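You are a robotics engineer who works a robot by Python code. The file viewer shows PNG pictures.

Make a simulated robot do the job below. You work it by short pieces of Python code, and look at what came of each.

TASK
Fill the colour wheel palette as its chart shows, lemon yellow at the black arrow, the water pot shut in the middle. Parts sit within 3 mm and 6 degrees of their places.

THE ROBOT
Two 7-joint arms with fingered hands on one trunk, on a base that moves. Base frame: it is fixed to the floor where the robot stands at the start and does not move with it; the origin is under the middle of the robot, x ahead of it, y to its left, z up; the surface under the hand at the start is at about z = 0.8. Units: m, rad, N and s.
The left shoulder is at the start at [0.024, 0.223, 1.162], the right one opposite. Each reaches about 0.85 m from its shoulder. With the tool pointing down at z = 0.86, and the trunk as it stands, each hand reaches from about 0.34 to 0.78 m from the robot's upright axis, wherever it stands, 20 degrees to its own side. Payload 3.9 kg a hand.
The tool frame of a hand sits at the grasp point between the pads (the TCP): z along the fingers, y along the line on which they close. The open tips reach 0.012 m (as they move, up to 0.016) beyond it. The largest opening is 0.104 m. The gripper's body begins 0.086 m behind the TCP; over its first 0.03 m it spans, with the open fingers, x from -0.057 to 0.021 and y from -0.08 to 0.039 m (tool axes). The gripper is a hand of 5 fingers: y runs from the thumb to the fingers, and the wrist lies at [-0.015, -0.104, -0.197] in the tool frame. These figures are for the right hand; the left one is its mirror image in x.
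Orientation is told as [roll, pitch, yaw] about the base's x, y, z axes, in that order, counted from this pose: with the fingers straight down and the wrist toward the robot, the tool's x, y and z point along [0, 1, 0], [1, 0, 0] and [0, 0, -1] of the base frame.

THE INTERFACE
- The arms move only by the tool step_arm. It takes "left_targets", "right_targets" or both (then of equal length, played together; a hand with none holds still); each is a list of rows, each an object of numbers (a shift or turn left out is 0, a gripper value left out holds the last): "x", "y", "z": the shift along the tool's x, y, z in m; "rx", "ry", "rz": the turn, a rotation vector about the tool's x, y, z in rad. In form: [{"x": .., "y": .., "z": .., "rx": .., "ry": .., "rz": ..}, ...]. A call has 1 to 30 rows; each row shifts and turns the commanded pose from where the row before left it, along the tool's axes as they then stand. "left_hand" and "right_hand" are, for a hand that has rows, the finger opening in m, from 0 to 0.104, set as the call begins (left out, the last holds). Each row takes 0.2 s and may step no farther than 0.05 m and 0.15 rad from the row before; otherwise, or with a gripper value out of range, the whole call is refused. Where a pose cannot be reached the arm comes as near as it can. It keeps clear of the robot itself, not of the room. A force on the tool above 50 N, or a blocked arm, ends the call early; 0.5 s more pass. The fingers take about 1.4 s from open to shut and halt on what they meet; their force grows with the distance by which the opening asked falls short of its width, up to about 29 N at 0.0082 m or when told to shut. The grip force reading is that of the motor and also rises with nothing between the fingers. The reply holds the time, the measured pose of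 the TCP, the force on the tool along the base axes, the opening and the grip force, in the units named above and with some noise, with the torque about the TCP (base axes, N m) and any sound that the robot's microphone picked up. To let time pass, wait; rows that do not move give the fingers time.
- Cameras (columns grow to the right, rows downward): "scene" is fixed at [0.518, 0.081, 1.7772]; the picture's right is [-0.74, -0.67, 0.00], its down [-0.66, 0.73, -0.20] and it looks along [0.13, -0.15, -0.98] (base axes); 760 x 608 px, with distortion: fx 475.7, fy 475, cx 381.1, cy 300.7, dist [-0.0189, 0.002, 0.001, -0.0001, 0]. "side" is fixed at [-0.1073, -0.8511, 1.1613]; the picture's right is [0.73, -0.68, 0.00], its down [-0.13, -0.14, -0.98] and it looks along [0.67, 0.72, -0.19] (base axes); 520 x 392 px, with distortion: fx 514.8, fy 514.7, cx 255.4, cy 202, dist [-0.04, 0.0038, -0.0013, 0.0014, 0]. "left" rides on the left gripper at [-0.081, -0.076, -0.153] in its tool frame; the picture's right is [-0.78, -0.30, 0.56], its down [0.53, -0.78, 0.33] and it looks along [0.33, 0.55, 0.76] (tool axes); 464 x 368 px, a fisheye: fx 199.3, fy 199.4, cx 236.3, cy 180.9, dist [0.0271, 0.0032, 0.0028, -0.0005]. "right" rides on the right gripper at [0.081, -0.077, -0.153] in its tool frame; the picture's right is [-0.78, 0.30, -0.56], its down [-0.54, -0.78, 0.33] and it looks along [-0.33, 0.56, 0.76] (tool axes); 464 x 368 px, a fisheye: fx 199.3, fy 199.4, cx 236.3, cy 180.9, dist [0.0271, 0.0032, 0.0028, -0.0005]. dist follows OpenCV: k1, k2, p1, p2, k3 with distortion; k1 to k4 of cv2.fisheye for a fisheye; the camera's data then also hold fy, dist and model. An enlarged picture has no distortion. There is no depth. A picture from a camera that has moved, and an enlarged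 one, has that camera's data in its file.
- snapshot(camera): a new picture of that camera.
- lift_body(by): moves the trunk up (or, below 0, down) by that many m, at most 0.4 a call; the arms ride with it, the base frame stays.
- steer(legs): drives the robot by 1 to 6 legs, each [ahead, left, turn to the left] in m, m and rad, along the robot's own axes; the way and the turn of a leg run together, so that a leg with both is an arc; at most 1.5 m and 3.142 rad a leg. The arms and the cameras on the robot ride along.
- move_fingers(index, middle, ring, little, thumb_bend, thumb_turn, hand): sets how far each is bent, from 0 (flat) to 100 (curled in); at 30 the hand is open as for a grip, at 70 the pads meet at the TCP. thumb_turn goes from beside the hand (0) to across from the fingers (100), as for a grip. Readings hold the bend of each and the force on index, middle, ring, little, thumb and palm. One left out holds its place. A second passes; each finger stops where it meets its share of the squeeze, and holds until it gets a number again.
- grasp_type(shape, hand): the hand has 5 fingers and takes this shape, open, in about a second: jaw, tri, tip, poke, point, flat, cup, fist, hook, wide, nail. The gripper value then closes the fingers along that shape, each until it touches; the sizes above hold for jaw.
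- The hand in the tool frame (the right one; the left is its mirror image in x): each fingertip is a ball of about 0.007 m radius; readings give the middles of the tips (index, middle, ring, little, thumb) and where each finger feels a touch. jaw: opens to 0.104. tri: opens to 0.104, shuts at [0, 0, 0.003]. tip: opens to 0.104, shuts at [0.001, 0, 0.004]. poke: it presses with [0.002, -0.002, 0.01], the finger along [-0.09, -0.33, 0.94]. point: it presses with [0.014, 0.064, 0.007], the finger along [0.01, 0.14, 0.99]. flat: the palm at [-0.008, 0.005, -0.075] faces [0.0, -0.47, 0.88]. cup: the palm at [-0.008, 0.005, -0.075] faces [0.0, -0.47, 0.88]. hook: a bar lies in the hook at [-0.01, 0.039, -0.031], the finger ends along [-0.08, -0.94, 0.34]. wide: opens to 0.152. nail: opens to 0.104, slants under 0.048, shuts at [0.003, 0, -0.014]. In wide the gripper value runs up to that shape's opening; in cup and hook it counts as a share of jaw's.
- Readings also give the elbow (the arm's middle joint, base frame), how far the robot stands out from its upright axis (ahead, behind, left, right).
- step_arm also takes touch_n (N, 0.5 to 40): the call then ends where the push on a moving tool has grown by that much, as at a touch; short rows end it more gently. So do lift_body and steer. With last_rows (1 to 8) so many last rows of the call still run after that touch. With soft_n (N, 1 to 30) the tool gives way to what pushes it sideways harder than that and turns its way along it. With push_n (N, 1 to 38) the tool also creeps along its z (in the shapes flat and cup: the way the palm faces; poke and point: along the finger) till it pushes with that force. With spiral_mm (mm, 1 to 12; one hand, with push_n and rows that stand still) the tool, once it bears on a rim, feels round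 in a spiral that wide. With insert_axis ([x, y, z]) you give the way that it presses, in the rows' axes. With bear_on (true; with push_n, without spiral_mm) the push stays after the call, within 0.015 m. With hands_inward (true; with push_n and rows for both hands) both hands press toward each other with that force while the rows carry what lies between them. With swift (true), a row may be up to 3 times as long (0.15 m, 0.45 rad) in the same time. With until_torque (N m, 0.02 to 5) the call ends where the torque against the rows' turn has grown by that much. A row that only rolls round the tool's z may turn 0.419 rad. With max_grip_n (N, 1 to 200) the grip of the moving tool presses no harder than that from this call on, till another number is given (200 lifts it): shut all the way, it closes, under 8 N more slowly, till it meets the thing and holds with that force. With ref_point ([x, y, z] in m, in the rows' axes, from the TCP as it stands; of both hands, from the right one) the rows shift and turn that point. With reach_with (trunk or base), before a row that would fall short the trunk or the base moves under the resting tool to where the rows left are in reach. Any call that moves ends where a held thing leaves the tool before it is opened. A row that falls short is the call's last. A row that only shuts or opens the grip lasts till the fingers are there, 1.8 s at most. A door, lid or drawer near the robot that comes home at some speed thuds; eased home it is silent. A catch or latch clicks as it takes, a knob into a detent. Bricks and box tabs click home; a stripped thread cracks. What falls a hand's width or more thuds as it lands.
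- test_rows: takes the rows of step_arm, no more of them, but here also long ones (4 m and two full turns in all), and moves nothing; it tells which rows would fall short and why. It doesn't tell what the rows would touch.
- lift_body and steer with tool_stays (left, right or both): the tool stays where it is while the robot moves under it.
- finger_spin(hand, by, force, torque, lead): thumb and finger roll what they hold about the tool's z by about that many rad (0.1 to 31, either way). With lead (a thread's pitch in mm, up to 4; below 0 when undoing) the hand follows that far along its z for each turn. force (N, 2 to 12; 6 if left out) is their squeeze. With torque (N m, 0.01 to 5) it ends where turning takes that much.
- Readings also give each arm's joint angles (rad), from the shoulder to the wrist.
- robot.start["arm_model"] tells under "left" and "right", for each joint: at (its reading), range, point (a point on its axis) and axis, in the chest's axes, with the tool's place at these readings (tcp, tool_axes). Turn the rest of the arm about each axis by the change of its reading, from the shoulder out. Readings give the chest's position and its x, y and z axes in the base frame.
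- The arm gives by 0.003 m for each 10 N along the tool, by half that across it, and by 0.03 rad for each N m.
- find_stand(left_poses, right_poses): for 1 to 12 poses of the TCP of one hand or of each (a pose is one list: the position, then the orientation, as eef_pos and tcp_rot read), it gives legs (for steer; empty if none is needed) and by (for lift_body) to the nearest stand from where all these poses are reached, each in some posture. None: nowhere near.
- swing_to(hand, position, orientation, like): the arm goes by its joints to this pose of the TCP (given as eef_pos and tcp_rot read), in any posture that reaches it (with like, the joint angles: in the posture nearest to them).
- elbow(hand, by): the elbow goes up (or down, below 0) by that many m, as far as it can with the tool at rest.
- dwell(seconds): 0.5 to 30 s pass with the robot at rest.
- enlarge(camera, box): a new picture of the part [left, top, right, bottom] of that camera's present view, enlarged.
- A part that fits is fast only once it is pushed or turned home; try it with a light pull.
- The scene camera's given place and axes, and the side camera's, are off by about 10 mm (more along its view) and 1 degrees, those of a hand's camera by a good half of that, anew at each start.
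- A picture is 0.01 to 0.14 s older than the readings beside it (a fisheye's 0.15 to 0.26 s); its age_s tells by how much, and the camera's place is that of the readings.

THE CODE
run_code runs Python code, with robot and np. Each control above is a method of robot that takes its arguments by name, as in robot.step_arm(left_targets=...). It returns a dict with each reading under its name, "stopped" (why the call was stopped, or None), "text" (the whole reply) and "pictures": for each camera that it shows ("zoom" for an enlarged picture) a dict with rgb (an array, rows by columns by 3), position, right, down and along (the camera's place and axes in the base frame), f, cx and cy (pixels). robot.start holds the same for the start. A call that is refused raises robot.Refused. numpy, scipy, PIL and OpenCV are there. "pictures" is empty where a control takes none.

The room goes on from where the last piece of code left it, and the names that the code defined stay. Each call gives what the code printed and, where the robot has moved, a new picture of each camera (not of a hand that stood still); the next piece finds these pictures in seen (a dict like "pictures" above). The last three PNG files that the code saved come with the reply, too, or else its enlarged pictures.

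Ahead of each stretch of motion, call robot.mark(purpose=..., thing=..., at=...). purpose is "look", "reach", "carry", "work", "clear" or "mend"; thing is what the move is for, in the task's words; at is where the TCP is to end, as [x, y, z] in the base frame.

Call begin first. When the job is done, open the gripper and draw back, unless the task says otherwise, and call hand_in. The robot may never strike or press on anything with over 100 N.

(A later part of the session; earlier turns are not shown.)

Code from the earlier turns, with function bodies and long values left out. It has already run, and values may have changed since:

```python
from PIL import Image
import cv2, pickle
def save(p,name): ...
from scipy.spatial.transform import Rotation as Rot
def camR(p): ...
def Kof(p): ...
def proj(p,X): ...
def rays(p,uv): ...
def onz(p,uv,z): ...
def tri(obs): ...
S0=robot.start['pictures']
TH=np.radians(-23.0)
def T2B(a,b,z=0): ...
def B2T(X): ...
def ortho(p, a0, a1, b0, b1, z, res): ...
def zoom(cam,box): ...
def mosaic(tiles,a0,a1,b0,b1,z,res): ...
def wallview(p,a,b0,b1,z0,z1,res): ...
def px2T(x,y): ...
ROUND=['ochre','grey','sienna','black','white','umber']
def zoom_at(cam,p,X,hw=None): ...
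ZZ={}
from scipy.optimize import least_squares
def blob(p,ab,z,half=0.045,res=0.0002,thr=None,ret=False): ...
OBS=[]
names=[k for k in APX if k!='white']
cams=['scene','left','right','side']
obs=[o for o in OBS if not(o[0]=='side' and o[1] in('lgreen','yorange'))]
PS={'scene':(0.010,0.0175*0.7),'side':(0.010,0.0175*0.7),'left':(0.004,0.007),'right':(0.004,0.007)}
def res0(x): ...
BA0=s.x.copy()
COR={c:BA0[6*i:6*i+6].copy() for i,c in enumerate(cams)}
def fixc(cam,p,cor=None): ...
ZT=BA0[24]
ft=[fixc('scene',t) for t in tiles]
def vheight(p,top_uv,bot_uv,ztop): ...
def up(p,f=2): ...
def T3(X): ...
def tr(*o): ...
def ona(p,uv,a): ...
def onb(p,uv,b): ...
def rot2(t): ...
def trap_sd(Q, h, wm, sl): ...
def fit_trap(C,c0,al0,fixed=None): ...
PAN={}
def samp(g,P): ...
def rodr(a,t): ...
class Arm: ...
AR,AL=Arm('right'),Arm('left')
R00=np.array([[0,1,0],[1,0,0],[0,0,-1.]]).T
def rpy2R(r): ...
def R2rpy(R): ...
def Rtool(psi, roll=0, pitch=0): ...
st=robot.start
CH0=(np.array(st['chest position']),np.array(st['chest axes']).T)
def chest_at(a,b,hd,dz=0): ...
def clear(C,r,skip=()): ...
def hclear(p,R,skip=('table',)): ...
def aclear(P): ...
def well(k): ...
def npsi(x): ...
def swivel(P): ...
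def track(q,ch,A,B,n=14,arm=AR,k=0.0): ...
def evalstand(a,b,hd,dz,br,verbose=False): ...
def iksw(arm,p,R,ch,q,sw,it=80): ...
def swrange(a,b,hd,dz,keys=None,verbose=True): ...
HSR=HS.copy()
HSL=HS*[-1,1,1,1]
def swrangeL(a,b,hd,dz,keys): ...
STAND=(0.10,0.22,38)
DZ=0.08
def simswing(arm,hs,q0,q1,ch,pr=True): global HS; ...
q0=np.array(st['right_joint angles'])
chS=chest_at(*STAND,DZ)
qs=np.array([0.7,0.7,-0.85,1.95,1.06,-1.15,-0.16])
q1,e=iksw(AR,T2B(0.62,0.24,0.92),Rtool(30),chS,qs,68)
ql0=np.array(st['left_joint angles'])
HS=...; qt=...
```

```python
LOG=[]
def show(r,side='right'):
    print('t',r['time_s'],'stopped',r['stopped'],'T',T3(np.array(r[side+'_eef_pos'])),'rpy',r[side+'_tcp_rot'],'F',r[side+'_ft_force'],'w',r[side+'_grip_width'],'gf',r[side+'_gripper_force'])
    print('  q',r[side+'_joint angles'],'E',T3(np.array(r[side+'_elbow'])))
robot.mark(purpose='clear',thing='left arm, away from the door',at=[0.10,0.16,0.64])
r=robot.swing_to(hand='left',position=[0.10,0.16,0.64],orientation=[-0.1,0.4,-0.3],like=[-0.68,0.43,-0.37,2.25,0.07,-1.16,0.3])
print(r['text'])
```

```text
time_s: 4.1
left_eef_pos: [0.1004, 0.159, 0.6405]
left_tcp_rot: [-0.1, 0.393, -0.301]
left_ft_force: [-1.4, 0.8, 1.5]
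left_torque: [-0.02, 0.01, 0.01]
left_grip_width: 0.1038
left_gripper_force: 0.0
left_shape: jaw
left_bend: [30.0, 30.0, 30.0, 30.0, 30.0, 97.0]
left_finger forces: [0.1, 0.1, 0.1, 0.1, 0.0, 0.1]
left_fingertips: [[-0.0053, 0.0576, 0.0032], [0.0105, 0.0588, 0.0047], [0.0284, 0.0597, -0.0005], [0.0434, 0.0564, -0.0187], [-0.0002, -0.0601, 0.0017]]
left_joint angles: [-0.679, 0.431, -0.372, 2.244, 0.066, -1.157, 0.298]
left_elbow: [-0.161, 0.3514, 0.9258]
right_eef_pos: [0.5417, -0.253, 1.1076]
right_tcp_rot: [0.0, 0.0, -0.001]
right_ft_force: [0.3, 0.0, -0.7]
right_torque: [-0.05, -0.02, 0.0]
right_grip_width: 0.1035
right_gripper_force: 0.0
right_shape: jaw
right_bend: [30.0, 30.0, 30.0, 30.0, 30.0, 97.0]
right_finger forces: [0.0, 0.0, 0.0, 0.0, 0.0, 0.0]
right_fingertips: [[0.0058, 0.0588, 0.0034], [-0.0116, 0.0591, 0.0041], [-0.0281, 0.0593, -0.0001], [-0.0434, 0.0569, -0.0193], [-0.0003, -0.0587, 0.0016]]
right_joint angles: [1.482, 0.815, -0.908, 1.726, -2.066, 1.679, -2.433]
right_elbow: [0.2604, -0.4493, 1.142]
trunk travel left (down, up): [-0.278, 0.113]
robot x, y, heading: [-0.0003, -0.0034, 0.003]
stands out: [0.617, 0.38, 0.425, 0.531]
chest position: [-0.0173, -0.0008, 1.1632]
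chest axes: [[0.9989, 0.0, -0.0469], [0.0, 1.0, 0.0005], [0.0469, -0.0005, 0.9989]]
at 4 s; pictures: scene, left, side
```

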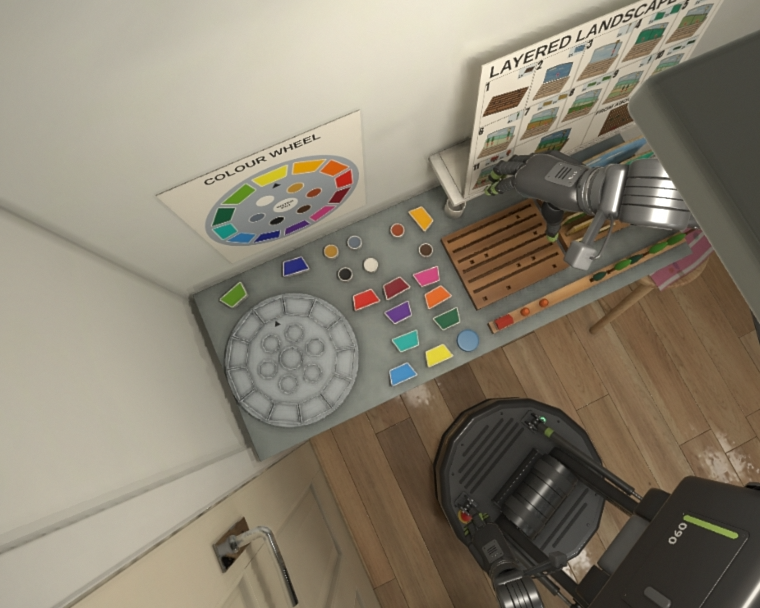

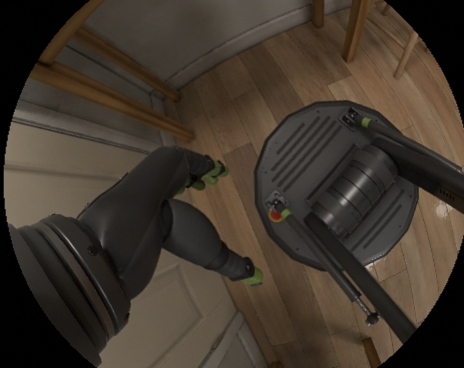

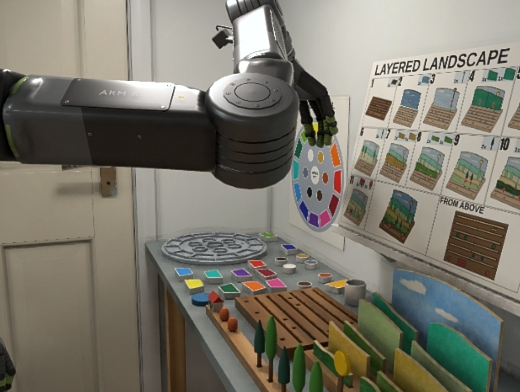

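```python
print('leg behind',T3(onz(seen['left'],(378,362),0.0)[0]),'table legs',T3(onz(seen['left'],(192,138),0.0)[0]),T3(onz(seen['left'],(347,58),0.0)[0]),T3(onz(seen['left'],(397,76),0.0)[0]))
tgt=T2B(0.10,0.22)[:2]; turn=np.radians(15); leg=rot2(-turn/2)@tgt/np.sinc(turn/2/np.pi)
ok=True
for t in np.linspace(0,1,11):
    d=rot2(turn*t/2)@leg*t*np.sinc(turn*t/2/np.pi); ab=B2T(d); ch=chest_at(ab[0],ab[1],23+15*t)
    x,R,P,A=AR.fk(q0,ch); c=hclear(x,R); print(round(t,1),T3(x),round(c[0],3),c[1],round(aclear(P)[0],3)); ok&=c[0]>0.025
print(leg,ok)
if ok:
    robot.mark(purpose='reach',thing='stand before the palette and pans',at=list(np.round(AR.fk(q0,chS)[0],3)))
    r=robot.steer(legs=[[leg[0],leg[1],turn]]); show(r); print(r['robot x, y, heading'])
    if not r['stopped']:
        r=robot.lift_body(by=0.08); print(r['text'])
```

```text
leg behind [-0.9502  0.0336 -0.    ] table legs [0.4727 0.4895 0.    ] [ 0.4846 -0.3542  0.    ] [ 0.3063 -0.5296 -0.    ]
0.0 [ 0.5969 -0.02    1.1078] 0.046 poster 0.135
0.1 [0.6098 0.0164 1.1078] 0.032 poster 0.127
0.2 [0.6217 0.053  1.1078] 0.028 poster 0.121
0.3 [0.6327 0.09   1.1078] 0.052 poster 0.112
0.4 [0.6426 0.1273 1.1078] 0.076 poster 0.101
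0.5 [0.6516 0.1648 1.1078] 0.091 back 0.095
0.6 [0.6597 0.2025 1.1078] 0.082 back 0.086
0.7 [0.6667 0.2405 1.1078] 0.074 back 0.077
0.8 [0.6727 0.2786 1.1078] 0.068 back 0.067
0.9 [0.6777 0.3168 1.1078] 0.062 back 0.056
1.0 [0.6818 0.3552 1.1078] 0.058 back 0.046
[0.1984 0.1392] True
t 6.4 stopped None T [0.683  0.3566 1.1074] rpy [0.0, 0.001, 0.264] F [0.3, 0.6, 0.7] w 0.1038 gf 0.2
  q [1.482, 0.813, -0.908, 1.726, -2.066, 1.679, -2.433] E [0.5822 0.0277 1.1391]
[0.1821, 0.1597, 0.262]
time_s: 8.0
left_eef_pos: [0.2343, 0.3451, 0.7198]
left_tcp_rot: [-0.097, 0.396, -0.035]
left_ft_force: [0.0, 0.1, 0.4]
left_torque: [0.01, -0.03, -0.01]
left_grip_width: 0.1038
left_gripper_force: 0.1
left_shape: jaw
left_bend: [30.0, 30.0, 30.0, 30.0, 30.0, 97.0]
left_finger forces: [0.1, 0.1, 0.0, 0.0, 0.0, 0.1]
left_fingertips: [[-0.0053, 0.0576, 0.0032], [0.0105, 0.0588, 0.0047], [0.0284, 0.0597, -0.0005], [0.0434, 0.0564, -0.0187], [-0.0002, -0.0601, 0.0017]]
left_joint angles: [-0.679, 0.431, -0.374, 2.225, 0.087, -1.175, 0.295]
left_elbow: [-0.0706, 0.4596, 0.9996]
right_eef_pos: [0.7667, 0.06, 1.1873]
right_tcp_rot: [0.0, 0.001, 0.262]
right_ft_force: [0.1, -0.6, -0.2]
right_torque: [0.0, -0.02, 0.02]
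right_grip_width: 0.1038
right_gripper_force: 0.1
right_shape: jaw
right_bend: [30.0, 30.0, 30.0, 30.0, 30.0, 97.0]
right_finger forces: [0.1, 0.1, 0.1, 0.1, 0.0, 0.0]
right_fingertips: [[0.0058, 0.0588, 0.0034], [-0.0116, 0.0591, 0.0041], [-0.0281, 0.0593, -0.0001], [-0.0434, 0.0569, -0.0193], [-0.0003, -0.0587, 0.0016]]
right_joint angles: [1.545, 0.84, -1.075, 1.679, -2.004, 1.58, -2.414]
right_elbow: [0.5328, -0.2088, 1.2438]
trunk travel left (down, up): [-0.358, 0.033]
robot x, y, heading: [0.1821, 0.1597, 0.262]
stands out: [0.617, 0.329, 0.424, 0.534]
chest position: [0.1502, 0.1551, 1.2437]
chest axes: [[0.9656, 0.2599, -0.0045], [-0.2599, 0.9656, 0.0007], [0.0045, 0.0005, 1.0]]
at 8 s; pictures: scene, right, left, side
```

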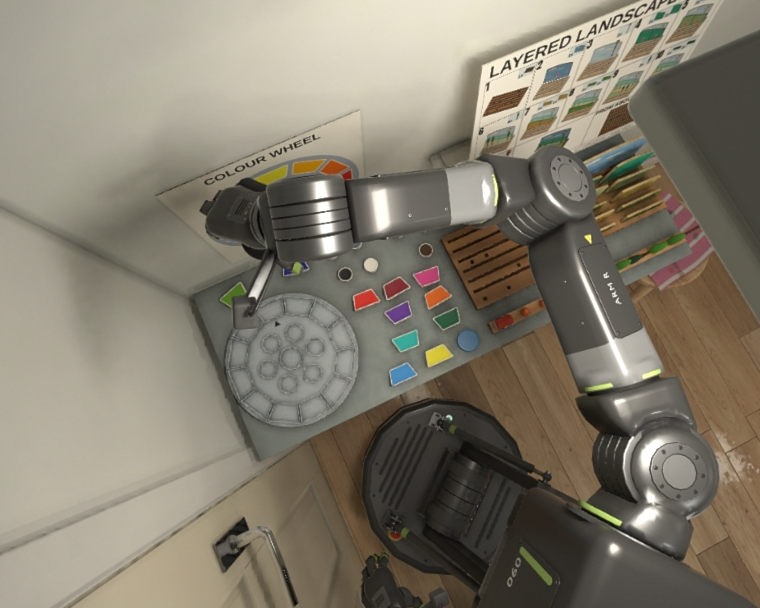

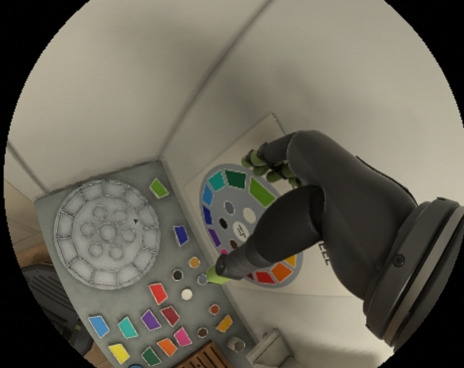

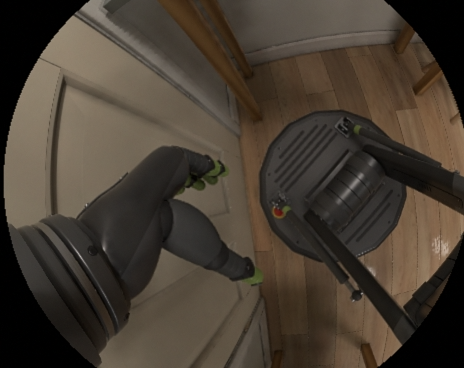

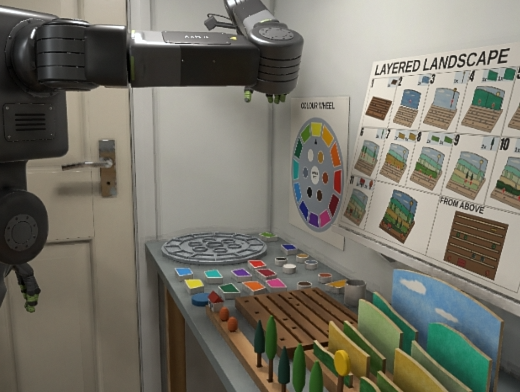

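```python
LAST=r
def chest(r): return (np.array(r['chest position']),np.array(r['chest axes']).T)
i=cams.index('right'); HE=np.r_[camR(S0['right'])@BA0[6*i:6*i+3],BA0[6*i+3:6*i+6]]
def fixh(par,p=None,he=None):
    he=HE if he is None else he; p=par if p is None else p
    R0=camR(par); dR=R0.T@Rot.from_rotvec(he[3:]).as_matrix()@R0
    q=dict(p); q['right'],q['down'],q['along']=camR(p)@dR; q['position']=par['position']+R0.T@he[:3]; return q
VIEWS=[dict(par=S0['right'],obs=[(k,d) for c,k,d,A in OBS if c=='right'])]
FREE=set(names)   # pans that still lie where they were at the start
def hzoom(par,X,rad=0.04):
    f=fixh(par); uv=proj(f,X)[0]; s=max(31,199*rad/np.linalg.norm(X-f['position']))
    box=[max(0,uv[0]-s),max(0,uv[1]-s),min(464,uv[0]+s),min(368,uv[1]+s)]
    if box[2]-box[0]<25 or box[3]-box[1]<25: return None
    try: return fixh(par,zoom('right',box))
    except robot.Refused as e: return None
def observe(par=None,pr=True):
    par=par or robot.snapshot(camera='right')['pictures']['right']; f=fixh(par); ob=[]; s=''
    for k in sorted(FREE):
        X=T2B(*PAN[k][:2],ZT); uv=proj(f,X)[0]
        if np.hypot(uv[0]-236,uv[1]-181)>200 or not(15<uv[1]<353): continue
        p=hzoom(par,X)
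        if p is None: continue
        try:
            c,A,C=blob(p,PAN[k][:2],ZT); c,A,C=blob(p,c,ZT)
        except Exception: continue
        A0=553e-6 if k in ROUND else 1315e-6
        if k in ROUND: e=np.std(np.linalg.norm(C-c,axis=1))*1e3; c0=PAN[k][:2]
        else: x,e=fit_trap(C,c,PAN[k][2]); c0=PAN[k][:2]+0.0008*np.array([np.cos(PAN[k][2]),np.sin(PAN[k][2])])
        good=abs(A/A0-1)<0.12 and e<0.25
        if good:
            d=camR(f)@(T2B(*c,ZT)-f['position']); ob.append((k,d/np.linalg.norm(d)))
        s+='%s%s %s A%.2f; '%('' if good else '!',k,np.round((c-c0)*1e3,1),A/A0)
    if pr: print(s)
    if len(ob)>=2: VIEWS.append(dict(par={a:b for a,b in par.items() if a!='rgb'},obs=ob))
    return par
def bundle(pr=True):
    global HE,ZT,BA1
    fo=[o for o in obs if o[0]!='right']; fc=['scene','left','side']; nv=len(VIEWS); n=len(names)
    Rs={c:camR(S0[c]) for c in fc}; Rv=[camR(v['par']) for v in VIEWS]
    def res(x):
        C=x[:18].reshape(3,6); he=x[18:24]; z=x[24]; P=np.c_[x[25:25+2*n].reshape(-1,2),np.full(n,z)]; V=x[25+2*n:].reshape(-1,6); r=[]
        for i,cam in enumerate(fc):
            R=Rot.from_rotvec(C[i,3:]).as_matrix()@Rs[cam]; oo=[o for o in fo if o[0]==cam]
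            v=(P[[names.index(o[1]) for o in oo]]-S0[cam]['position']-C[i,:3])@R.T; v/=np.linalg.norm(v,axis=1)[:,None]
            r+=[((v-np.array([o[2] for o in oo]))/{'scene':0.7e-4,'side':2e-4}.get(cam,4e-4)).ravel(),C[i,:3]/PS[cam][0],C[i,3:]/PS[cam][1]]
        for j,vw in enumerate(VIEWS):
            R=Rot.from_rotvec(he[3:]+V[j,3:]).as_matrix()@Rv[j]
            v=(P[[names.index(o[0]) for o in vw['obs']]]-vw['par']['position']-Rv[j].T@he[:3]-V[j,:3])@R.T; v/=np.linalg.norm(v,axis=1)[:,None]
            r+=[((v-np.array([o[1] for o in vw['obs']]))/4e-4).ravel(),V[j,:3]/0.0004,V[j,3:]/0.001]
        r+=[he[:3]/0.005,he[3:]/0.008]
        return np.concatenate(r)
    x0=np.r_[COR['scene'],COR['left'],COR['side'],HE,ZT,BA0[25:],np.zeros(6*nv)]
    s=least_squares(res,x0,loss='soft_l1',x_scale=1e-3); sd=np.sqrt(np.diag(np.linalg.inv(s.jac.T@s.jac))); BA1=s.x
    for i,c in enumerate(fc): COR[c]=s.x[6*i:6*i+6].copy()
    HE=s.x[18:24].copy(); ZT=s.x[24]
    if pr: print('HE',HE,sd[18:24],'\nZT %.4f %.4f'%(ZT,sd[24]),'scene',COR['scene'],'rms %.2f'%np.std(s.fun),'red',B2T(s.x[25+2*names.index('red'):][:2]),sd[25+2*names.index('red'):][:2]); print(np.round(s.x[25+2*n:].reshape(-1,6)*1e3,1))
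observe(seen['right']); bundle()
```

```text
black [1.6 0.3] A0.99; dblue [1.5 0.1] A0.99; dred [1.6 0.4] A0.99; !grey [-7.4  8.6] A9.09; lblue [1.7 0.5] A0.97; lgreen [ 1.5 -0. ] A1.00; ochre [1.5 0.3] A1.00; orange [1.8 0.3] A0.99; pink [1.6 0.2] A0.99; purple [1.7 0. ] A1.00; red [1.6 0.3] A0.99; sienna [1.7 0.2] A0.99; turq [1.6 0.2] A0.99; umber [1.7 0.3] A0.98; yorange [1.6 0.4] A0.96; 
HE [-0.0047  0.0007  0.01    0.006  -0.0071 -0.004 ] [0.0038 0.0031 0.0042 0.0019 0.002  0.0024] 
ZT 0.8135 0.0046 scene [ 0.0058  0.0163  0.0067  0.0055 -0.0057  0.0025] rms 0.33 red [0.6301 0.2383] [0.0038 0.0036]
[[ 0.1 -0.  -0.1  0.1 -0.1  0.1]
 [-0.1  0.   0.1  0.   0.  -0.1]]
at 8 s; pictures: 126_zoom.png, 127_zoom.png, 128_zoom.png
```

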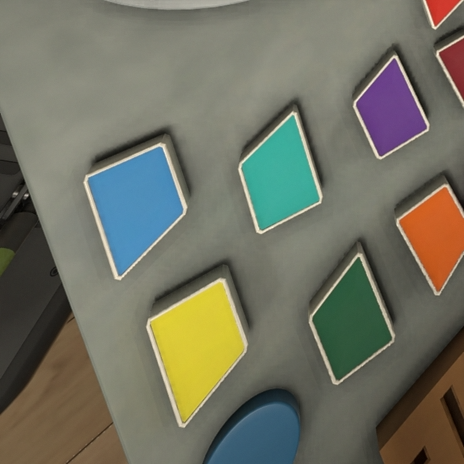

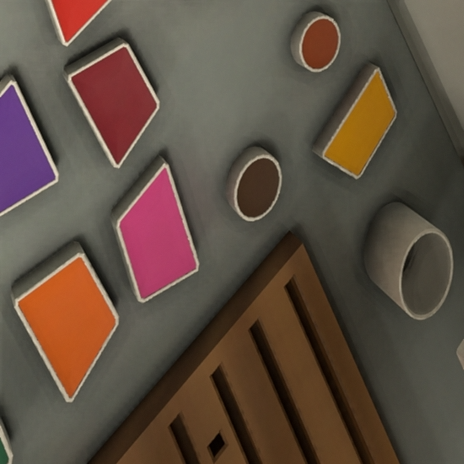

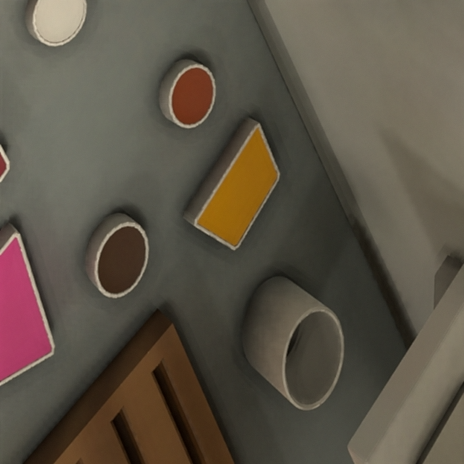

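```python
robot.mark(purpose='reach',thing='dark green pan',at=list(np.round(T2B(0.52,0.2,0.95),3)))
r=robot.grasp_type(shape='tip',hand='right'); LAST=r
print(r['right_fingertips'],r['right_bend'],r['right_grip_width'])
chN=chest(r); qn=np.array(r['right_joint angles'])
for a,b,z,psi,sw in [(0.55,0.2,0.95,90,70),(0.55,0.25,0.95,70,70),(0.52,0.2,0.93,60,70),(0.5,0.28,0.95,110,70),(0.5,0.28,0.92,130,70),(0.6,0.25,0.92,60,70)]:
    q1,e=iksw(AR,T2B(a,b,z),Rtool(psi),chN,qs,sw)
    print((a,b,z,psi),np.round(q1,2),simswing(AR,HSR,qn,q1,chN,False))
```

```text
[[0.0001, 0.0579, 0.002], [-0.0089, -0.0033, -0.043], [-0.0247, -0.0079, -0.0511], [-0.0372, -0.0089, -0.0559], [-0.0003, -0.0587, 0.0016]] [31.0, 90.0, 92.0, 92.0, 30.0, 97.0] 0.0976
(0.55, 0.2, 0.95, 90) [-0.05  1.13 -0.02  2.14  1.4  -1.15 -0.41] (np.float64(0.20395921589754043), (np.float64(0.0329774902846165), 'back', np.int64(3)), np.float64(1.3858117645319508))
(0.55, 0.25, 0.95, 70) [ 0.23  1.11 -0.37  2.23  1.01 -1.13  0.22] (np.float64(0.21701397245990195), (np.float64(0.05886845626875004), 'back', np.int64(11)), np.float64(1.3858117645319508))
(0.52, 0.2, 0.93, 60) [-0.25  1.07 -0.    2.39  0.82 -1.13  0.36] (np.float64(0.20927475545923446), (np.float64(0.05886845626875004), 'back', np.int64(11)), np.float64(1.3858117645319508))
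(0.5, 0.28, 0.95, 110) [ 0.53  1.05 -0.65  2.1   1.46 -1.17 -0.5 ] (np.float64(0.23810062811098864), (np.float64(0.05886845626875004), 'back', np.int64(11)), np.float64(1.3858117645319508))
(0.5, 0.28, 0.92, 130) [ 0.62  0.98 -0.77  1.93  1.62 -1.27 -0.94] (np.float64(0.2341490531613088), (np.float64(0.05169680741477035), 'back', np.int64(3)), np.float64(1.3858117645319508))
(0.6, 0.25, 0.92, 60) [ 0.28  1.07 -0.44  2.08  0.9  -1.07  0.31] (np.float64(0.20056013214179413), (np.float64(0.049525227547148505), 'back', np.int64(3)), np.float64(1.3858117645319508))
at 9 s; pictures: scene, right, side
```

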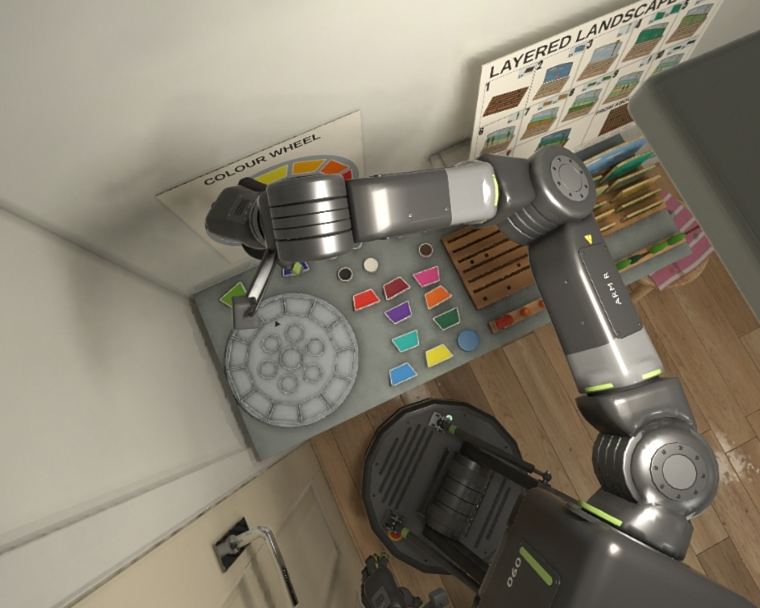

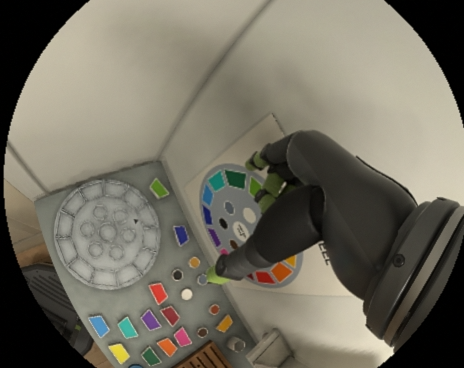

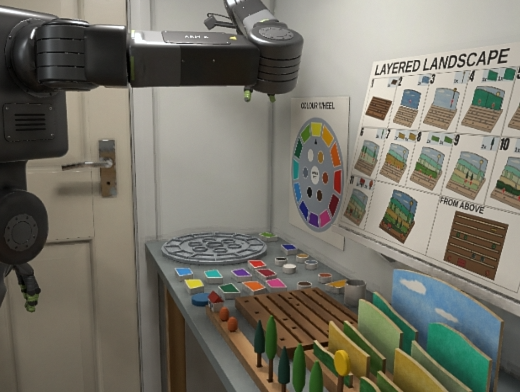

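```python
out=[]
for a in(0.5,0.55):
  for b in(0.12,0.17,0.22):
    for z in(0.9,0.95):
      for psi in(70,90,110):
        for sw in(55,70):
          q1,e=iksw(AR,T2B(a,b,z),Rtool(psi),chN,qs,sw); d,c,zm=simswing(AR,HSR,qn,q1,chN,False)
          if e<1e-3 and d<0.2 and c[0]>0.04 and np.minimum(q1-AR.lo,AR.hi-q1).min()>0.1: out.append((round(d,3),round(c[0],3),a,b,z,psi,sw,np.round(q1,2)))
for o_ in sorted(out,key=lambda o:o[0])[:15]: print(o_)
```

```text
(np.float64(0.196), np.float64(0.056), 0.55, 0.17, 0.9, 70, 70, array([-0.37,  1.01,  0.16,  2.21,  1.07, -1.03, -0.12]))
(np.float64(0.199), np.float64(0.052), 0.55, 0.17, 0.95, 70, 70, array([-0.36,  1.08,  0.27,  2.28,  1.16, -1.12, -0.05]))
(np.float64(0.199), np.float64(0.041), 0.55, 0.22, 0.9, 90, 70, array([ 0.03,  1.06, -0.22,  2.06,  1.29, -1.06, -0.43]))
(np.float64(0.2), np.float64(0.059), 0.55, 0.22, 0.9, 70, 70, array([-0.06,  1.05, -0.19,  2.19,  0.96, -1.03,  0.07]))
at 9 s; pictures: none, as the robot has not moved
```

```python
p=T2B(0.55,0.2,0.90); R=Rtool(78)
q1,e=iksw(AR,p,R,chN,qs,68); print(np.round(q1,2),simswing(AR,HSR,qn,q1,chN,False))
robot.mark(purpose='reach',thing='lemon yellow pan',at=list(np.round(p,3)))
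r=robot.swing_to(hand='right',position=list(p),orientation=list(R2rpy(R)),like=list(q1)); LAST=r
show(r); print(r['chest position'],r['trunk travel left (down, up)'])
```

```text
[-0.17  1.02 -0.02  2.15  1.13 -1.06 -0.22] (np.float64(0.20007192913072958), (np.float64(0.05160935796729094), 'back', np.int64(3)), np.float64(1.3858117645319508))
t 13.6 stopped None T [0.5492 0.1992 0.8987] rpy [0.003, 0.0, 0.963] F [-0.9, -0.1, 0.0] w 0.0976 gf 0.1
  q [-0.18, 1.042, -0.03, 2.152, 1.145, -1.038, -0.216] E [ 0.4098 -0.1777  1.0775]
[0.1492, 0.156, 1.2436] [-0.358, 0.033]
at 14 s; pictures: scene, right, side
```

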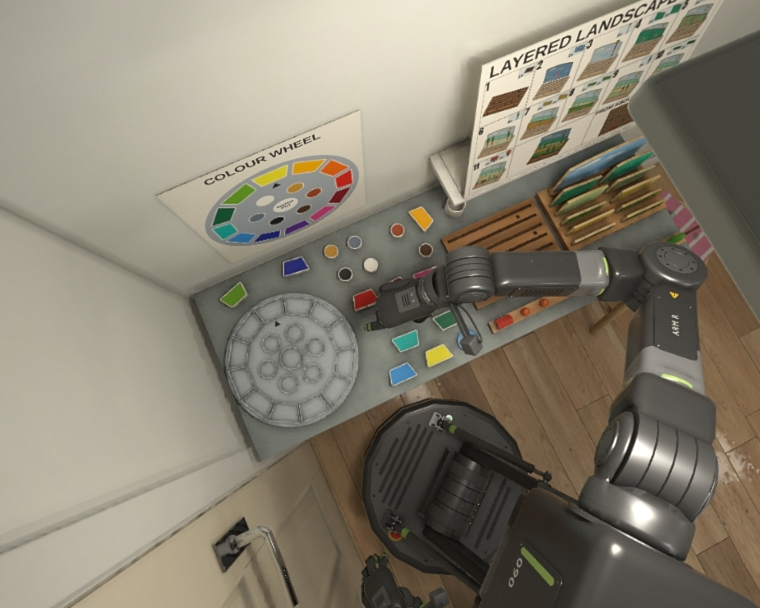

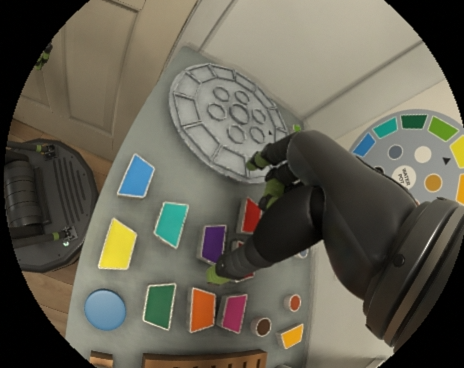

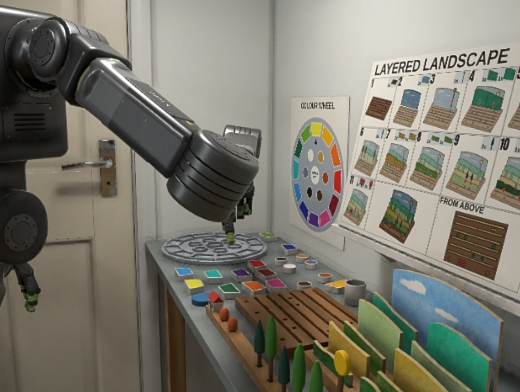

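```python
def remeasure():
    global ft
    for k in sorted(FREE|({'white'} if 'white' not in DONE else set())):
        p=fixc('scene',ZZ['scene',k]); c,A,C=blob(p,PAN[k][:2],ZT,thr=(45 if k=='white' else None))
        PAN[k]=np.r_[c,0] if k in ROUND else fit_trap(C,c,PAN[k][2])[0][:3]
DONE=[]
remeasure(); par=observe(seen['right']); bundle(); remeasure()
Image.fromarray(up(zoom('right',[160,50,300,190]))).save('a.png')
Image.fromarray(up(zoom('right',[190,120,330,300]))).save('b.png')
save(zoom('scene',[350,235,500,360]),'c.png')
for i in range(3):
    s=robot.snapshot(camera='right'); print(s['pictures']['right']['position'],s['pictures']['right']['along'],list(s.keys())[:6])
```

```text
!black [ 4.4 -0.6] A11.03; !dblue [-15.4 -25.9] A2.21; dgreen [-4.3  1.8] A1.01; !dred [-14.    6.7] A2.82; !grey [-0.9 -4.4] A0.38; lblue [-4.3  1.9] A1.01; lemon [-4.3  1.8] A1.00; !lgreen [ 13.9 -30. ] A4.04; !ochre [-30.1   5.6] A8.08; orange [-4.4  1.9] A1.00; pink [-4.4  1.8] A1.00; !purple [-4.7  2.8] A0.96; !red [-5.1  2.6] A0.92; sienna [-4.1  1.8] A0.98; turq [-4.4  1.8] A1.01; umber [-4.4  1.8] A0.98; yorange [-4.4  1.8] A0.97; 
HE [-0.0044  0.0052  0.0074  0.0077 -0.0074 -0.0061] [0.0025 0.0017 0.0034 0.0015 0.0017 0.0019] 
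ZT 0.8145 0.0045 scene [ 0.0019  0.0139  0.0069  0.0062 -0.0063 -0.0003] rms 0.33 red [0.6265 0.2343] [0.0008 0.001 ]
[[ 0.  -0.1 -0.2  0.1 -0.3  0.1]
 [-0.1  0.2 -0.  -0.1  0.1 -0.5]
 [ 0.1 -0.1  0.1  0.2  0.1  0.2]]
[ 0.4731 -0.0482  1.053 ] [ 0.5908  0.2676 -0.7611] ['stopped', 'text', 'taken', 'pictures']
[ 0.4731 -0.0482  1.053 ] [ 0.5908  0.2676 -0.7611] ['stopped', 'text', 'taken', 'pictures']
[ 0.4731 -0.0482  1.053 ] [ 0.5908  0.2676 -0.7611] ['stopped', 'text', 'taken', 'pictures']
at 22 s; pictures: a.png, b.png, c.png
```

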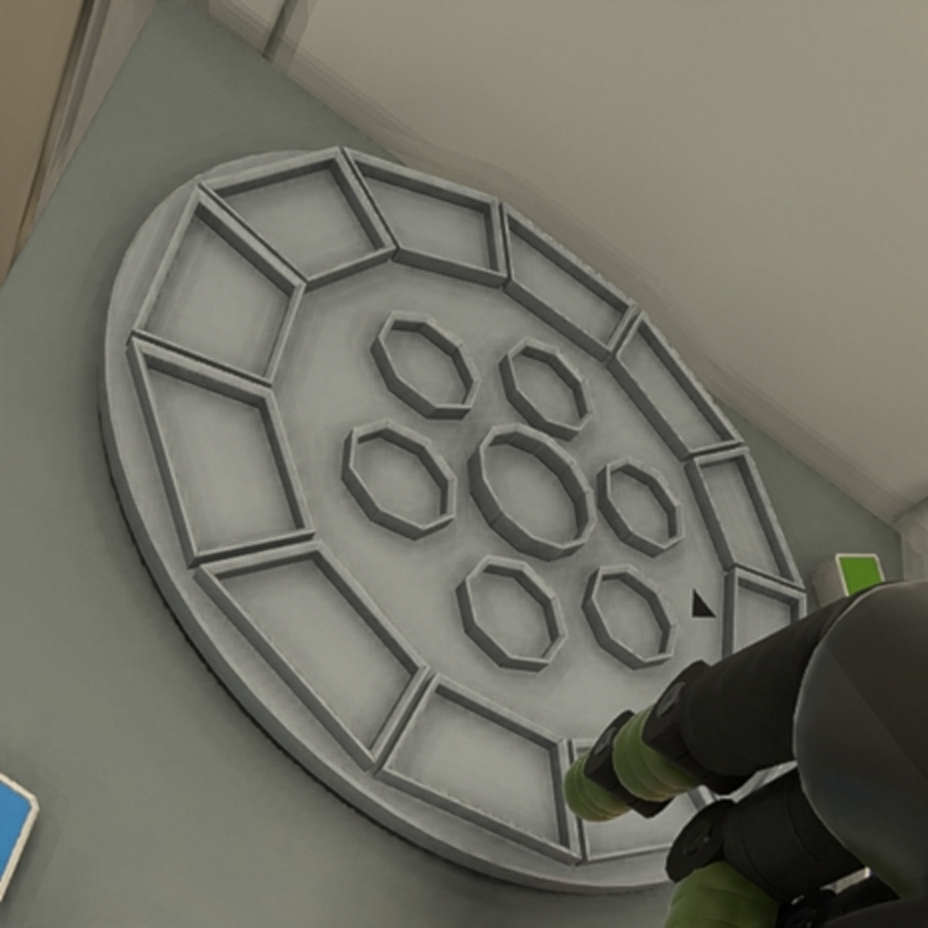

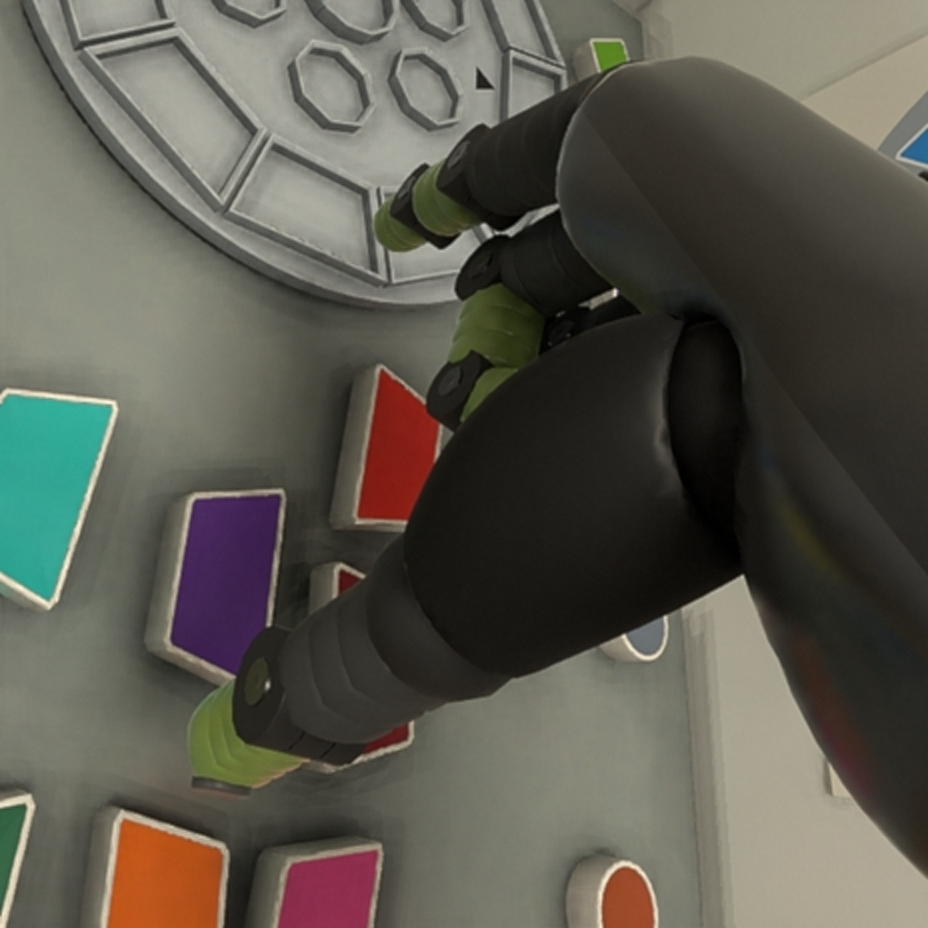

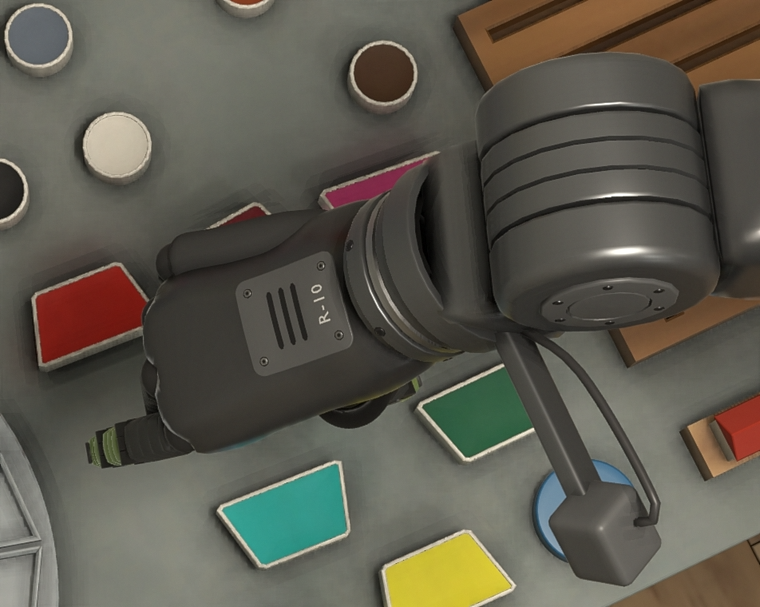

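```python
def pose(r): return np.array(r['right_eef_pos']),rpy2R(r['right_tcp_rot'])
def tipviews(r,par,name='a.png'):
    p,R=pose(r); tips=[p+R@np.array(r['right_fingertips'][i]) for i in(0,4)]; ims=[]; out=[]
    for cam in('right','side'):
        for X in tips:
            z=hzoom(par,X,0.01) if cam=='right' else fixc(cam,zoom_at(cam,fixc(cam,S0[cam]),X))
            d=(X-z['position']); D=np.linalg.norm(d); d/=D; ex=np.cross(d,[0,0,1.]); ex/=np.linalg.norm(ex); ey=np.cross(d,ex)
            g=np.arange(-0.02,0.02,0.0001); G=X+g[None,:,None]*ex+g[:,None,None]*ey
            uv=proj(z,G.reshape(-1,3)).reshape(400,400,2).astype(np.float32); im=cv2.remap(z['rgb'].astype(np.uint8),uv[...,0],uv[...,1],cv2.INTER_CUBIC)
            im=np.clip(im*1.5,0,255).astype(np.uint8); cv2.circle(im,(200,200),70,(255,0,0),1); cv2.drawMarker(im,(200,200),(255,0,0),0,10,1); ims.append(im); out.append((z,X,ex,ey))
    Image.fromarray(np.hstack(ims)).save(name); return out
TV=tipviews(r,par); print(r['right_fingertips'])
```

```text
[[0.0001, 0.0579, 0.002], [-0.0089, -0.0042, -0.0468], [-0.0253, -0.0073, -0.0549], [-0.0357, -0.0085, -0.0614], [0.0001, -0.0598, 0.002]]
at 25 s; pictures: a.png
```

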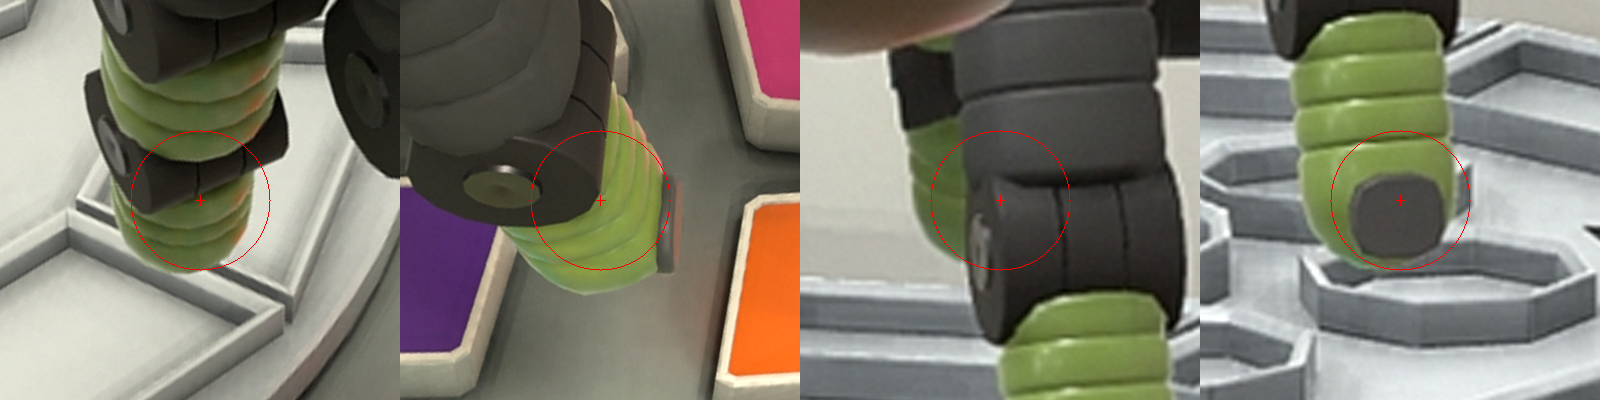

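```python
from math import comb
CMD=np.array([0.55,0.2,0.90,78,0,0.])   # a,b,z,psi,roll,pitch of the commanded TCP
def PR(c): return T2B(c[0],c[1],c[2]),Rtool(*c[3:6])
def bez(P,n=600):
    P=np.array(P,float); m=len(P)-1; t=np.linspace(0,1,n)[:,None]
    return sum(comb(m,i)*t**i*(1-t)**(m-i)*P[i] for i in range(m+1))
def resample(C,vmax=0.04,wmax=0.135,v0=0.3,v1=0.25):
    dp=np.linalg.norm(np.diff(C[:,:3],axis=0),axis=1)/vmax; da=np.radians(np.linalg.norm(np.diff(C[:,3:],axis=0),axis=1))/wmax
    S=np.r_[0,np.cumsum(np.maximum(dp,da)+1e-9)]; L=S[-1]
    for n in range(1,80):
        w=np.minimum(1,np.minimum(v0*(np.arange(n)+1),v1*(n-np.arange(n))))
        if w.sum()>=L: break
    s=np.cumsum(w)/w.sum()*L
    return np.stack([np.interp(s,S,C[:,i]) for i in range(6)],1)
def hop(c0,c1,zc,via=None):
    c0=np.array(c0,float);c1=np.array(c1,float); u0=c0.copy();u1=c1.copy(); u0[2]=max(zc,c0[2]);u1[2]=max(zc,c1[2])
    mid=[u0,u1] if via is None else [np.array(v,float) for v in via]
    return bez([c0,u0]+mid+[u1,c1])
def rows_of(pts,c0):
    rows=[]; p,R=PR(c0)
    for c in pts:
        p2,R2=PR(c); d=R.T@(p2-p); w=Rot.from_matrix(R.T@R2).as_rotvec()
        rows.append(dict(x=d[0],y=d[1],z=d[2],rx=w[0],ry=w[1],rz=w[2])); p,R=p2,R2
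    return [{k:float(v) for k,v in r.items()} for r in rows]
def check(pts,pr=True):
    q=np.array(LAST['right_joint angles']); ch=chest(LAST); hc=(9,);ac=(9,);mm=(9,);em=0
    for c in pts:
        p,R=PR(c); q,e=AR.ik(p,R,ch,q); em=max(em,e); hc=min(hc,hclear(p,R)); P=AR.fk(q,ch)[2]; ac=min(ac,aclear(P)); m=np.minimum(q-AR.lo,AR.hi-q); mm=min(mm,(m.min(),m.argmin()+1))
    t=robot.test_rows(right_targets=rows_of(pts[:30],CMD))['text'].split('\n')
    if pr: print('n',len(pts),'hand %.3f %s%d arm %.3f %s jm %.2f j%d err %.4f'%(hc+ac[:2]+mm+(em,)),'sw %.0f'%swivel(P),np.round(q,2),[x for x in t if 'fingertips' not in x])
    return hc[0],ac[0],t[0].startswith('every row')
def meas(r=None):
    r=r or LAST; p,R=pose(r); Rz=Rot.from_euler('z',TH+np.radians(CMD[3])).as_matrix()@R00
    e=Rot.from_matrix(Rz.T@R).as_euler('ZYX',degrees=True); return np.r_[T3(p),CMD[3]-e[0],-e[1],-e[2]]
def run(pts,**kw):
    global CMD,LAST
    pts=list(pts)
    while pts:
        n=len(pts) if len(pts)<=30 else (len(pts)+1)//2
        part,pts=pts[:n],pts[n:]
        r=robot.step_arm(right_targets=rows_of(part,CMD),**kw); LAST=r; CMD=np.array(part[-1],float); m=meas(r); d=m-CMD
        ex=[l for l in r['text'].split('\n') if not l.startswith(('left_','right_','time_s','trunk','robot x','stands','chest'))]
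        print('t %.1f'%r['time_s'],r['stopped'],'err mm',np.round(d[:3]*1e3,1),'deg',np.round(d[3:],2),'F',r['right_ft_force'],'w',r['right_grip_width'],'ff',r['right_finger forces'],'sw %.0f'%swivel(AR.fk(r['right_joint angles'],chest(r))[2]),ex or '')
        if r['stopped']:
            CMD=m; break
    return r
def mark(purpose,thing,c): robot.mark(purpose=purpose,thing=thing,at=[float(x) for x in np.round(PR(c)[0],4)])
c1=np.r_[PAN['lemon'][:2],0.845,np.degrees(PAN['lemon'][2]),0,0]
pts=resample(hop(CMD,c1,0.885)); ok=check(pts)
if ok[2] and min(ok[:2])>0.01:
    mark('reach','lemon yellow pan',c1); r=run(pts,right_hand=0.044); show(r); print(r['right_fingertips'],r['chest position'])
```

```text
n 17 hand 0.104 poster24 arm 0.062 sheets jm 0.26 j6 err 0.0000 sw 70 [ 0.23  0.97 -0.54  1.92  1.56 -1.73 -1.82] ['every row is in reach']
t 31.2 None err mm [ 0.7 -0.1 -1. ] deg [0.17 0.29 0.17] F [-0.3, -0.7, -0.6] w 0.0428 ff [0.1, 0.1, 0.0, 0.0, 0.1, 0.1] sw 70 ["right joints allow a turn about the tool's z of: [3.316, -2.443]"]
t 31.2 stopped None T [0.4602 0.1486 0.844 ] rpy [-0.005, -0.003, 2.719] F [-0.3, -0.7, -0.6] w 0.0428 gf 0.2
  q [0.227, 0.972, -0.538, 1.923, 1.559, -1.73, -1.822] E [ 0.4575 -0.12    1.0588]
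[[-0.0009, 0.0285, 0.0037], [-0.0089, -0.0042, -0.0468], [-0.0253, -0.0073, -0.0549], [-0.0372, -0.0083, -0.0621], [0.0005, -0.0304, 0.0027]] [0.1494, 0.1563, 1.2436]
at 31 s; pictures: scene, right, side
```

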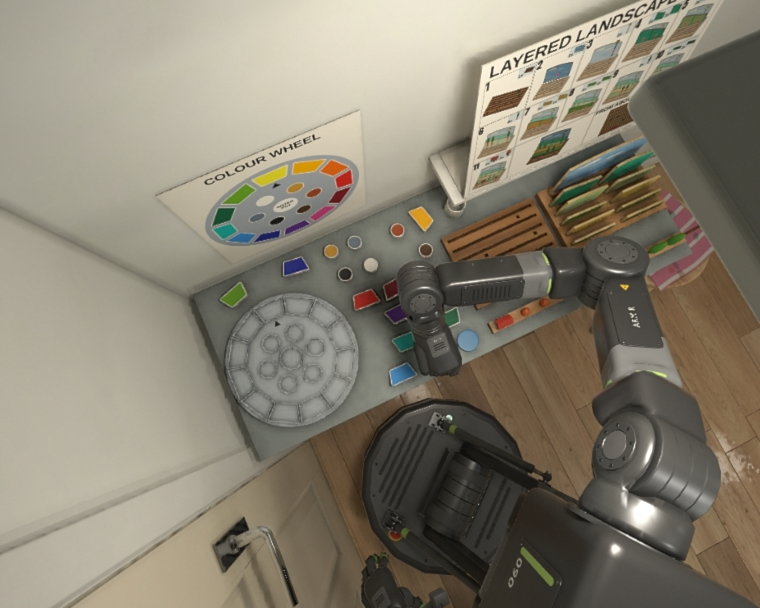

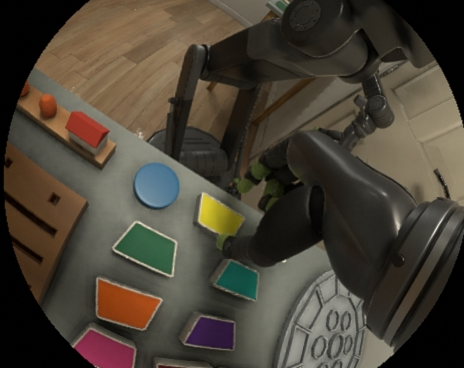

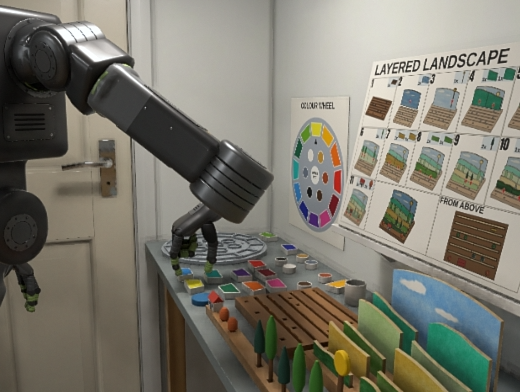

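```python
par=observe(seen['right']); bundle(); remeasure(); print(PAN['lemon'],PAN['dblue'])
TV=tipviews(r,par)
p,R=pose(r); z=fixc('side',zoom('side',[160,185,260,300]))
res_=0.0002; yy=np.arange(0.08,-0.10,-res_); zz=np.arange(-0.14,0.06,res_)
G=p+yy[None,:,None]*R[:,1]+zz[:,None,None]*R[:,2]
uv=proj(z,G.reshape(-1,3)).reshape(len(zz),len(yy),2).astype(np.float32); im=np.clip(cv2.remap(z['rgb'].astype(np.uint8),uv[...,0],uv[...,1],cv2.INTER_CUBIC)*1.4,0,255).astype(np.uint8)
for y in np.arange(-0.08,0.08,0.02): x=int((0.08-y)/res_); cv2.line(im,(x,0),(x,999),(255,255,0),1); cv2.putText(im,'%.0f'%(y*1e3),(x+2,14),0,0.5,(255,0,0))
for zc in np.arange(-0.12,0.06,0.02): x=int((zc+0.14)/res_); cv2.line(im,(0,x),(999,x),(255,255,0),1); cv2.putText(im,'%.0f'%(zc*1e3),(2,x-2),0,0.5,(255,0,0))
Image.fromarray(im).save('b.png')
```

```text
dgreen [ 1.8 -4.2] A1.00; !lblue [-12.2   1.2] A4.07; !lemon [2.8 0.1] A0.13; !orange [ 1.4 -4.1] A0.98; purple [ 1.6 -4.1] A1.00; !turq [ 1.5 -5. ] A0.98; 
HE [-0.0029  0.0064  0.0083  0.0084 -0.0085 -0.0075] [0.0024 0.0015 0.0033 0.0016 0.0017 0.0019] 
ZT 0.8140 0.0043 scene [ 0.0027  0.0119  0.007   0.0059 -0.0063 -0.0018] rms 0.38 red [0.6284 0.2325] [0.0005 0.0005]
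[[ 0.4  0.1 -0.2 -0.2 -0.2  0.1]
 [ 0.1  0.1  0.1 -0.6 -0.2 -0.2]
 [-0.7 -0.8  0.1  0.7  0.9  0.5]
 [ 0.   0.3 -0.   0.2 -0.4 -0.5]]
[0.4612 0.1472 3.1165] [0.7568 0.3372 3.0101]
at 31 s; pictures: a.png, b.png
```

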